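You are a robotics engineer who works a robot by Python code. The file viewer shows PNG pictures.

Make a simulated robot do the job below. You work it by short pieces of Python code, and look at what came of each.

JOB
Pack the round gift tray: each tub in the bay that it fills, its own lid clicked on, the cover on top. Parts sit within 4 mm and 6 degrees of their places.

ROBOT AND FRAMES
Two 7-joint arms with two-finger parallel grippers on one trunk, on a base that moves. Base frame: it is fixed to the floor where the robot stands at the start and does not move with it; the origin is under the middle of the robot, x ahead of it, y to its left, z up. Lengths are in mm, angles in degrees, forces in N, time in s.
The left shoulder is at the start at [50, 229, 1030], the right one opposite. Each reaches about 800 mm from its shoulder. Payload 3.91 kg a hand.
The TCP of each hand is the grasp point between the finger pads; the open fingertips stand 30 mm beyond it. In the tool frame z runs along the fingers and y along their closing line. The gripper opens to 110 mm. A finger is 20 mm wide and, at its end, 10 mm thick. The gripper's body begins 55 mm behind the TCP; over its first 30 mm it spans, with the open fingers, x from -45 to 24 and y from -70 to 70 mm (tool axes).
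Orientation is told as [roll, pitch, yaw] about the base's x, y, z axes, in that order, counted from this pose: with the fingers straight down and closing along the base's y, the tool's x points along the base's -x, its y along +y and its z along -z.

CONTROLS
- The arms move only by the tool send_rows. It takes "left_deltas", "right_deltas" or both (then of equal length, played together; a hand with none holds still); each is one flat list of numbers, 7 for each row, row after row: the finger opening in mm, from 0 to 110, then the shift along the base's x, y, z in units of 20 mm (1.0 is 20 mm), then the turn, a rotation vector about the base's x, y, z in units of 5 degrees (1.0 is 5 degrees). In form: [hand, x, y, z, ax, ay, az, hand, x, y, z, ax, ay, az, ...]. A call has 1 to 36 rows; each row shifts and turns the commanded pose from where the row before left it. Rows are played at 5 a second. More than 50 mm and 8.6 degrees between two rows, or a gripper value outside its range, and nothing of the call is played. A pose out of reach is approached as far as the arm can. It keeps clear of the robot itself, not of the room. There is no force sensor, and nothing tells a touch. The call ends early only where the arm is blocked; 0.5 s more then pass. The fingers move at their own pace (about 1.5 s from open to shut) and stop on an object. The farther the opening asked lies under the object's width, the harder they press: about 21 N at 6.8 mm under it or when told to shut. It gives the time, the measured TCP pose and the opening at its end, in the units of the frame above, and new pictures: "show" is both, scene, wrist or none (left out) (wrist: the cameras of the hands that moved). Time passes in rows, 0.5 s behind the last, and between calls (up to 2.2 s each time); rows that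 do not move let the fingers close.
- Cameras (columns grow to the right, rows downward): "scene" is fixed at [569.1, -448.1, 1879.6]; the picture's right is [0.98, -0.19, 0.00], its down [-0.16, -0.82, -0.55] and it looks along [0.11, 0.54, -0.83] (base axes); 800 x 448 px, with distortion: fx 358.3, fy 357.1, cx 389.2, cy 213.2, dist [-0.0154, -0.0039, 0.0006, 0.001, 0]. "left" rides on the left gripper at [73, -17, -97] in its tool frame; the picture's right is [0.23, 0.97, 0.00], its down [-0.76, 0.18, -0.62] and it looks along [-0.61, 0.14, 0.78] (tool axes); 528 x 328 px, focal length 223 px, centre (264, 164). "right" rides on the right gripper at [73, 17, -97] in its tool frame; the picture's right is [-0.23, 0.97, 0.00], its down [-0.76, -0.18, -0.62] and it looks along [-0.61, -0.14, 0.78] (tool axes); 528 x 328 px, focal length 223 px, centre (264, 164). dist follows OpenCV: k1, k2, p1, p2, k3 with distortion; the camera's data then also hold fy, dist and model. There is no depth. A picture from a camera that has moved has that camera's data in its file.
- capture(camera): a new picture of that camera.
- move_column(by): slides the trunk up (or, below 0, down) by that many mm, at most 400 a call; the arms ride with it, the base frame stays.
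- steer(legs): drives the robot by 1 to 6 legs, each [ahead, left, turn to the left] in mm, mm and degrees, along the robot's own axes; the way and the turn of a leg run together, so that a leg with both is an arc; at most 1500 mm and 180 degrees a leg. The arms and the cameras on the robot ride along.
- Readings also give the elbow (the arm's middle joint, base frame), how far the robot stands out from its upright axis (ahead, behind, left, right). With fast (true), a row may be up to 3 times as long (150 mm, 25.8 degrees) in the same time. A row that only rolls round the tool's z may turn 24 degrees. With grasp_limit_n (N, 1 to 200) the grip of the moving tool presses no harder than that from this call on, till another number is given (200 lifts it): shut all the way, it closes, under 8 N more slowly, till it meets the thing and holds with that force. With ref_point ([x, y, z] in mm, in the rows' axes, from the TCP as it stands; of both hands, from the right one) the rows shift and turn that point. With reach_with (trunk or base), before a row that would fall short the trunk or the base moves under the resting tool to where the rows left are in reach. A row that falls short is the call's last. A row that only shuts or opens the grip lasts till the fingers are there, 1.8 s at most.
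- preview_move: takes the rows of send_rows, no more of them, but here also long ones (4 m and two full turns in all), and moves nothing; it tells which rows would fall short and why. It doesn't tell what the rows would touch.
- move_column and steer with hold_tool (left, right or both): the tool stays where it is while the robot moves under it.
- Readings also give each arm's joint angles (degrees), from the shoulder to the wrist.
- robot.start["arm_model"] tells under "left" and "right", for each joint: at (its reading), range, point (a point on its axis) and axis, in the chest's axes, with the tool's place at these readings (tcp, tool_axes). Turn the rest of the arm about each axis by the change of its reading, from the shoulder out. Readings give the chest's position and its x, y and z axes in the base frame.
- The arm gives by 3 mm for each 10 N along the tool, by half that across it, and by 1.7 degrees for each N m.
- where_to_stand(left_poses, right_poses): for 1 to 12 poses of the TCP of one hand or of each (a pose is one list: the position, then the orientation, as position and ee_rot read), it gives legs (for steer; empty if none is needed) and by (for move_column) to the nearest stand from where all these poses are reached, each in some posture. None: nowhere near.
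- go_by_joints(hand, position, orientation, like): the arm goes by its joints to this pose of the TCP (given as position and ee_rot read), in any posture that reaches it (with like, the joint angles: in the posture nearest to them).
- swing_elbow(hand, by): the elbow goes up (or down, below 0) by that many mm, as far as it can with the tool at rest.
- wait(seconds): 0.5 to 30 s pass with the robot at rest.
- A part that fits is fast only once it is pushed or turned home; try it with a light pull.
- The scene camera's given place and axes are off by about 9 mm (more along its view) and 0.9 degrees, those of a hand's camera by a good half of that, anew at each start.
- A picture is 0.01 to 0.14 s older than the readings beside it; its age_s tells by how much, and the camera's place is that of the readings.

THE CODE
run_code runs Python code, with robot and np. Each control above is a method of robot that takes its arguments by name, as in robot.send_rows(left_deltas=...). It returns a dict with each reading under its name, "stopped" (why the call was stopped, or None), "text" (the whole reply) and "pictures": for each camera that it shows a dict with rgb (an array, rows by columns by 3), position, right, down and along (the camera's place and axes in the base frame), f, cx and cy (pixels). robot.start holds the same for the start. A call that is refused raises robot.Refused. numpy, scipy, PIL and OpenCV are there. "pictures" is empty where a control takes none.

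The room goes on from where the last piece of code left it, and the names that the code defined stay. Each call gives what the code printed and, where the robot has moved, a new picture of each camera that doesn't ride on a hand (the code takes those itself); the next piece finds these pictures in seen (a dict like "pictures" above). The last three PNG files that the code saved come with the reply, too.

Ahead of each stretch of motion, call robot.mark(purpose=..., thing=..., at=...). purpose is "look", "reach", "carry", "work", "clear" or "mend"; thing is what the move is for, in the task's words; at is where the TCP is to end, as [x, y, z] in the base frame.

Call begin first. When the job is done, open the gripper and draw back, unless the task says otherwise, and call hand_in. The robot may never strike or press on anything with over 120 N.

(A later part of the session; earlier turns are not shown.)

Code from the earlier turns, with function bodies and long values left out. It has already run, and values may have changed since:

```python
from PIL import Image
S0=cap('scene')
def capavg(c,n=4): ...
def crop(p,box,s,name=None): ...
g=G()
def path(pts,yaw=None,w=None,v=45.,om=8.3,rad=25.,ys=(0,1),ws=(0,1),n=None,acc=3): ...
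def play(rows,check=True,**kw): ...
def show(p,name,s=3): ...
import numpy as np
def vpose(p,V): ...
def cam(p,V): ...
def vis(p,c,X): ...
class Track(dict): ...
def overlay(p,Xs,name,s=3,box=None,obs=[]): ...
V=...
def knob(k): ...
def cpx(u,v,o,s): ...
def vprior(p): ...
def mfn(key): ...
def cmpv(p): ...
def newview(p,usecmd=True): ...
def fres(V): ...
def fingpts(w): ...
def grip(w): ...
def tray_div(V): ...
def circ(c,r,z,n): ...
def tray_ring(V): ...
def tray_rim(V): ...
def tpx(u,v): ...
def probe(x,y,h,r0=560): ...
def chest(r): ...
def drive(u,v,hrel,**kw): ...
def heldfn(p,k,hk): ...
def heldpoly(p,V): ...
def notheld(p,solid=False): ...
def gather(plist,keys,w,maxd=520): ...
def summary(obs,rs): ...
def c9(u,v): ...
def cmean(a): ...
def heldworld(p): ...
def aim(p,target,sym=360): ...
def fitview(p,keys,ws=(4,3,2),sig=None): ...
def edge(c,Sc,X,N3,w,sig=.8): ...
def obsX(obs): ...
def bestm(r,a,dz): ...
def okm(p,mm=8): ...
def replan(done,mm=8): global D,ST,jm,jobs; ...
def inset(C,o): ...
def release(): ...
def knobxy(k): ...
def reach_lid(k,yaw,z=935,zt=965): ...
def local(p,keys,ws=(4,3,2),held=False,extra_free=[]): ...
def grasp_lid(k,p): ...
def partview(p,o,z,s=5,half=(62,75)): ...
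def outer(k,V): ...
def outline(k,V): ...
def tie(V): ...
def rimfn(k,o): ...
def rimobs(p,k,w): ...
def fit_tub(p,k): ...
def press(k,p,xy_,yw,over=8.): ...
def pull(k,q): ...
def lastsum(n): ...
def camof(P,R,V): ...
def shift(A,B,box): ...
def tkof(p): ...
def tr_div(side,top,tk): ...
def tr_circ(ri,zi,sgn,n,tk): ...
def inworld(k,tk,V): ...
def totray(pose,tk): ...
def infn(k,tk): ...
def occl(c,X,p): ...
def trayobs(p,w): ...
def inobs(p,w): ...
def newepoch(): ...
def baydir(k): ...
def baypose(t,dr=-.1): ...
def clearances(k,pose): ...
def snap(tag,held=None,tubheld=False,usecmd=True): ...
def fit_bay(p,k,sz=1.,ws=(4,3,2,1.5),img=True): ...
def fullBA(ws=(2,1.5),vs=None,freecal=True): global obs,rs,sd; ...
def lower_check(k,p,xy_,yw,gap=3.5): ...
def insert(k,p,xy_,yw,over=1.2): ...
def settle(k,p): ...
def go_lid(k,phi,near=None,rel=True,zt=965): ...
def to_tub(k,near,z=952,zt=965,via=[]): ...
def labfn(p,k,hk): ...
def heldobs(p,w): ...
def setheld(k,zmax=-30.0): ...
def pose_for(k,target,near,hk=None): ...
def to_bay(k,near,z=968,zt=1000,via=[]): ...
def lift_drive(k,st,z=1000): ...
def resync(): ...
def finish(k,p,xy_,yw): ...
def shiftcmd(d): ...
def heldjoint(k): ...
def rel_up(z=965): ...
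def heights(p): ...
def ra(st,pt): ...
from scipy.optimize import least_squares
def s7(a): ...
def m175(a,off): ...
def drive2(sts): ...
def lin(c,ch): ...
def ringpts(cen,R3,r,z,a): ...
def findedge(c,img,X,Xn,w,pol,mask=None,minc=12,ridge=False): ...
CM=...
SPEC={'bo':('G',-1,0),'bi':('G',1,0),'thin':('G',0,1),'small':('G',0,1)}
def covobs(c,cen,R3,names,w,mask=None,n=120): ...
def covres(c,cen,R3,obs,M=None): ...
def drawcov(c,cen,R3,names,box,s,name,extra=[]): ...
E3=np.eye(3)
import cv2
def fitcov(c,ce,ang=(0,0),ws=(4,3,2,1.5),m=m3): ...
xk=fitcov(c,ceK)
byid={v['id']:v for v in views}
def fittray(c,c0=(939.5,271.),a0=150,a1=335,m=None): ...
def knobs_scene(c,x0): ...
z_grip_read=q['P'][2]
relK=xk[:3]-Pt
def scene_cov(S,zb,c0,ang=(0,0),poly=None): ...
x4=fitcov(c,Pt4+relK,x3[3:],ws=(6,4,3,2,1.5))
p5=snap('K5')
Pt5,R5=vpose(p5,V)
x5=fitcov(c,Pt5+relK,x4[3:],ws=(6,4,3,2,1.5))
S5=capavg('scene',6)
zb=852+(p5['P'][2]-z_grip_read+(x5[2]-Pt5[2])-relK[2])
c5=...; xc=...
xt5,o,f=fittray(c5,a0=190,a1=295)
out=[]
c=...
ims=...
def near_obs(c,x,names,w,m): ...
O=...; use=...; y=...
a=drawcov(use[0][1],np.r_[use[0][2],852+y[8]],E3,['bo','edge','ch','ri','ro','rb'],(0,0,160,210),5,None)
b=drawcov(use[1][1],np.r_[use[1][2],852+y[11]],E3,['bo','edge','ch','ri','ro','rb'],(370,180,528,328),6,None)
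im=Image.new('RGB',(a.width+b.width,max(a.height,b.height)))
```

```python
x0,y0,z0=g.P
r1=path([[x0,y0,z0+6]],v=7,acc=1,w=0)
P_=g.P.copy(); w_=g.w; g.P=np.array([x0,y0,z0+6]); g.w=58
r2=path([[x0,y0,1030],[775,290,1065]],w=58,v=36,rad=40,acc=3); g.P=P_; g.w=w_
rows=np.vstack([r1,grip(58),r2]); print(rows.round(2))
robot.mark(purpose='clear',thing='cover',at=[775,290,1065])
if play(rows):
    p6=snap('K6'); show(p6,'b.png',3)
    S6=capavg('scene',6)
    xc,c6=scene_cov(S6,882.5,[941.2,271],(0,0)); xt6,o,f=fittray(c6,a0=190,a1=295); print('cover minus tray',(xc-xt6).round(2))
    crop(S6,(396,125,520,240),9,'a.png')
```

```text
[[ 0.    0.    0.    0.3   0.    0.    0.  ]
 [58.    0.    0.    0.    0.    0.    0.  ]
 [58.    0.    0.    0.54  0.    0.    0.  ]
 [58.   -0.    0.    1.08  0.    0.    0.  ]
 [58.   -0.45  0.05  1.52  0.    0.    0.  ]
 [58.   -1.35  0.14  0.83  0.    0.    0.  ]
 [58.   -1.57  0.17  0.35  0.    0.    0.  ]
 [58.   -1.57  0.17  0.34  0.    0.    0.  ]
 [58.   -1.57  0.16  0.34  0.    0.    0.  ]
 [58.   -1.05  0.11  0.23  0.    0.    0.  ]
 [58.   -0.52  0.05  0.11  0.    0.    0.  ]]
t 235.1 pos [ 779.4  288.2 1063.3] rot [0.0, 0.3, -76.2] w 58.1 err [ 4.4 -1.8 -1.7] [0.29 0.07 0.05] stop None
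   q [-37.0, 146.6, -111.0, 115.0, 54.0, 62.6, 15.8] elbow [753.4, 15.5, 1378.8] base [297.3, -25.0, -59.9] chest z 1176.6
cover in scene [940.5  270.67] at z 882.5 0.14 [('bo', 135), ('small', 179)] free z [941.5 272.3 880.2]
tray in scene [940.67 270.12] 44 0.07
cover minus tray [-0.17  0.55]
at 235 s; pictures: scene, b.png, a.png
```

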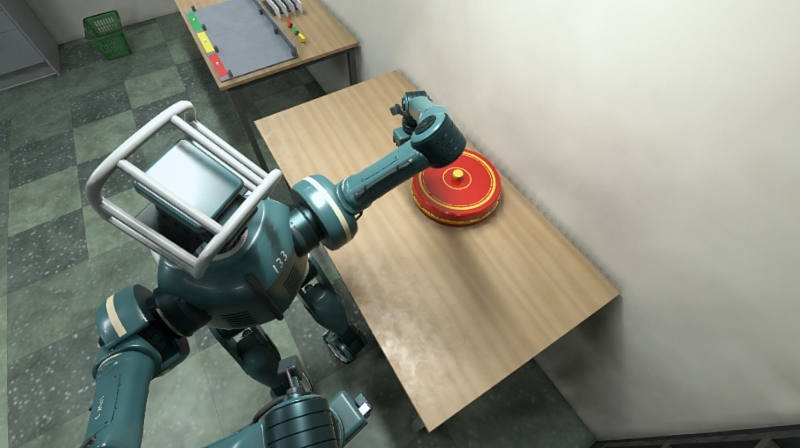

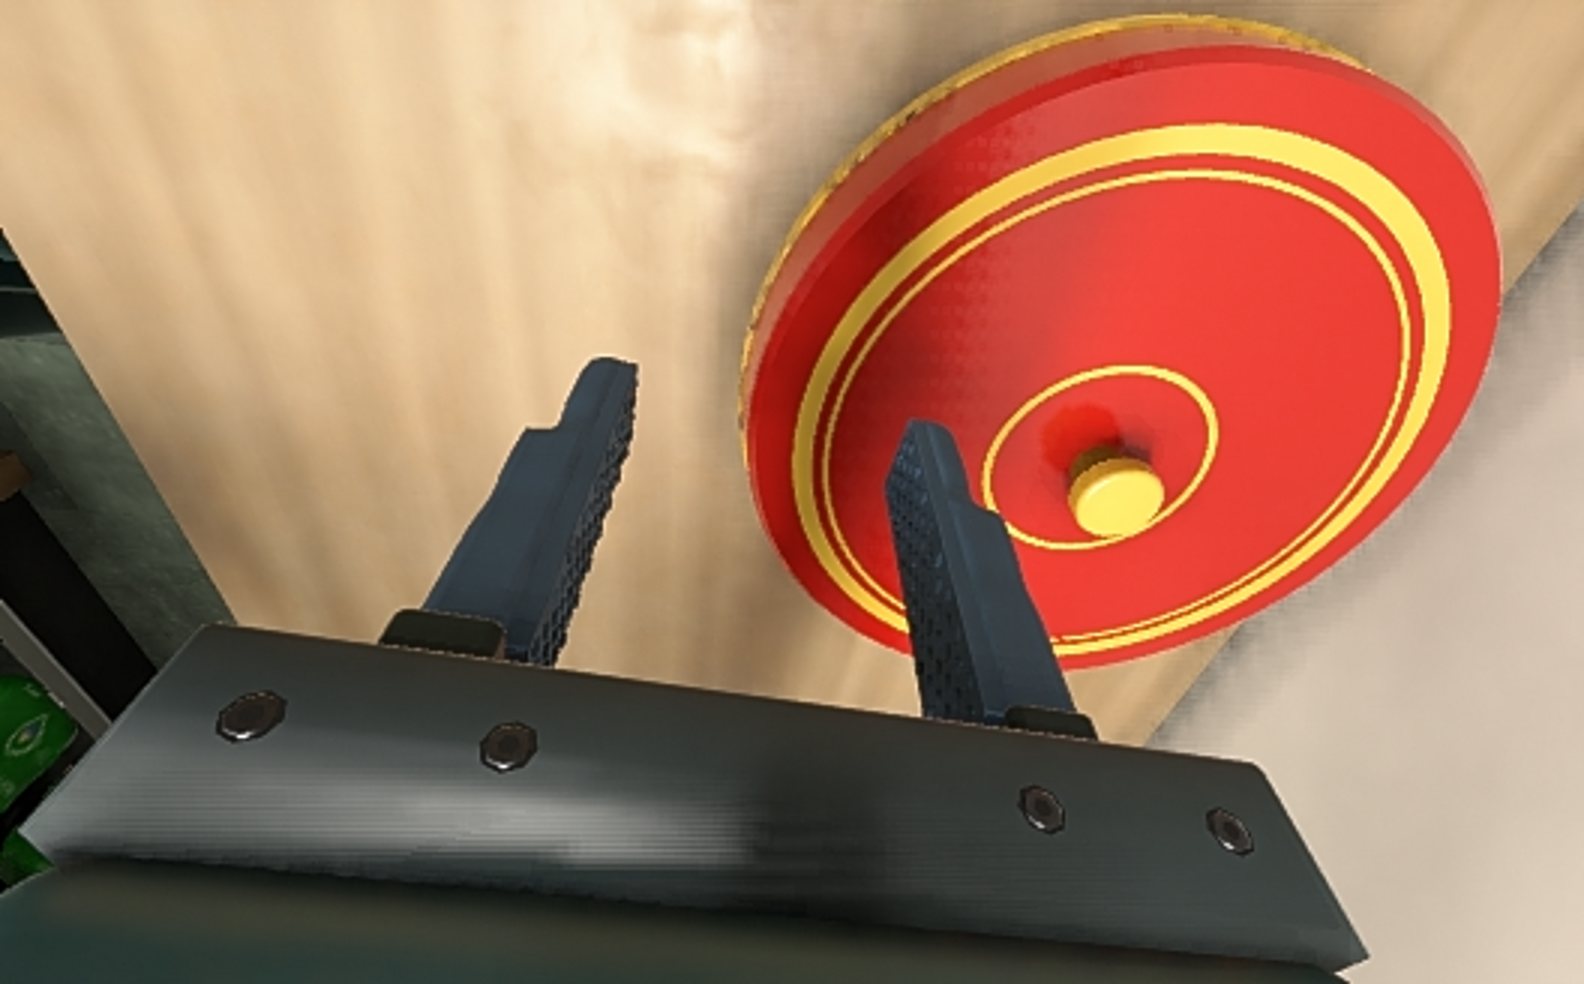

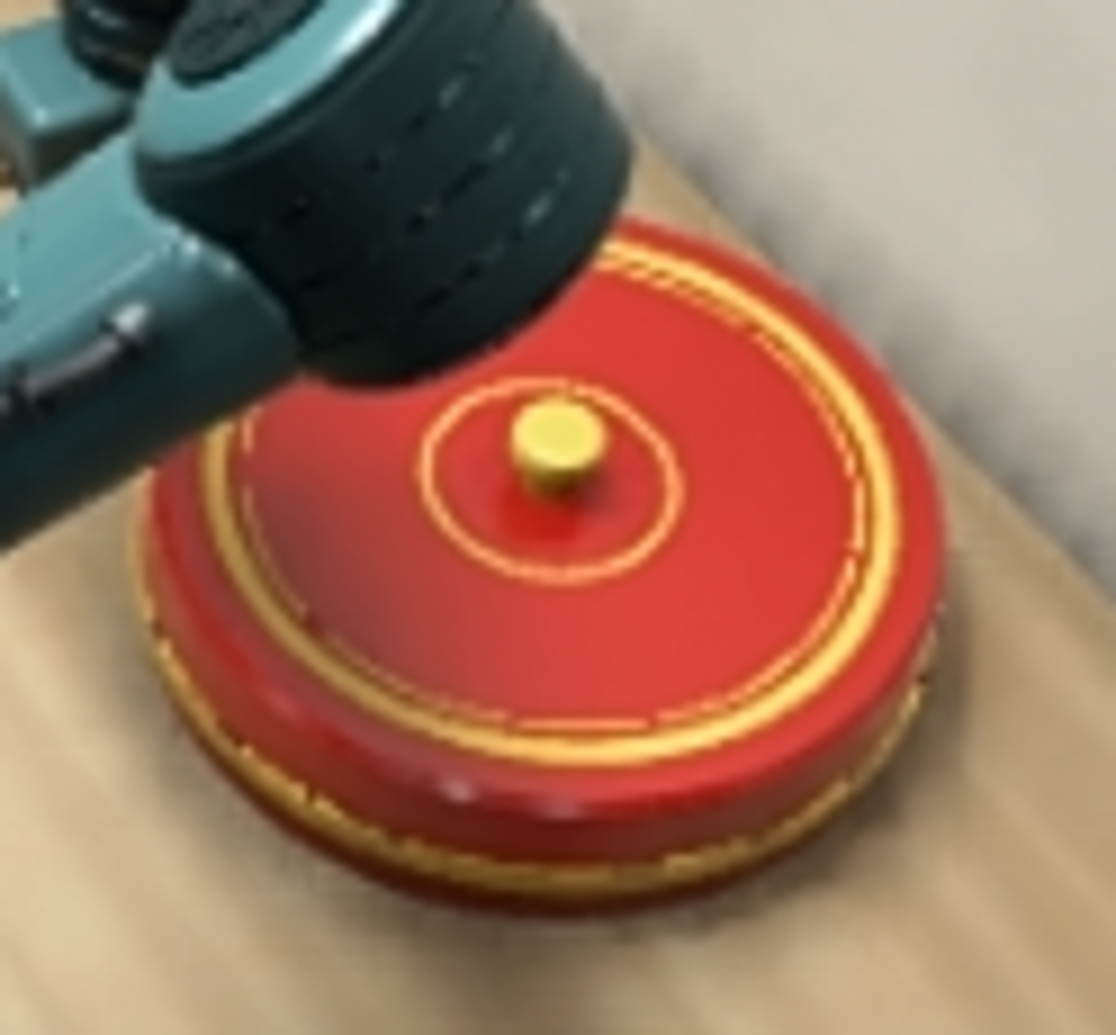

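```python
c=cam(p6,V); m4=np.zeros((328,528),np.uint8)
cv2.fillPoly(m4,[np.array([[290,155],[303,136],[320,140],[340,170],[370,244],[302,244]])],1); cv2.fillPoly(m4,[np.array([[0,280],[65,203],[425,250],[462,328],[0,328]])],1)
x6=fitcov(c,[938.5,271,882],(0.3,.1),ws=(5,4,3,2,1.5),m=m4)
x0_,o,f=fittray(cam(S0,V),c0=(943,271),a0=190,a1=295); print('tray moved',(xt6-x0_).round(1))
im=Image.new('RGB',(1200,1344)); im.paste(Image.fromarray(S0['rgb']).resize((1200,672),Image.BICUBIC),(0,0)); im.paste(Image.fromarray(S6['rgb']).resize((1200,672),Image.BICUBIC),(0,672)); im.save('a.png')
print(g.r['right_position'],g.r['right_width'],g.r['left_position'],g.r['left_width'])
```

```text
[937.14 271.3  882.34   0.1    0.44] 0.22 [('bo', 205), ('bi', 203), ('smo', 182), ('smi', 172), ('edge', 129)]
tray in scene [944.55 272.03] 50 0.07
tray moved [-3.9 -1.9]
[485.6, -424.8, 1279.8] 109.9 [779.4, 288.2, 1063.3] 58.1
at 235 s; pictures: a.png
```

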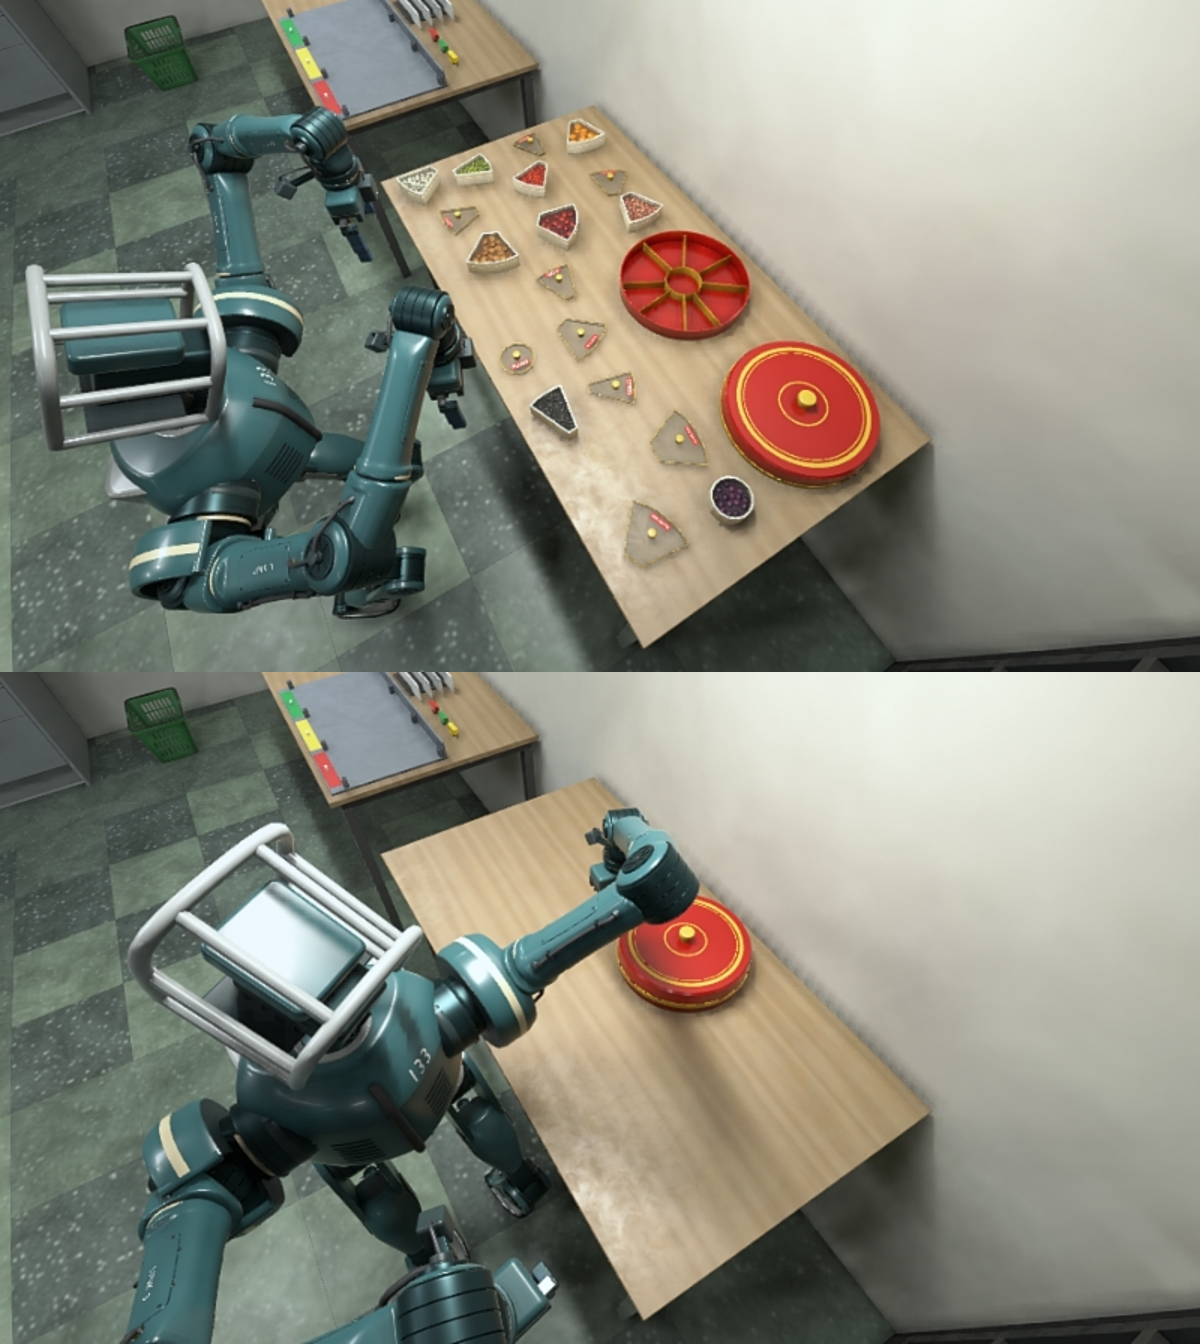

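Request:
hand_in()

```text
Handed in.
```

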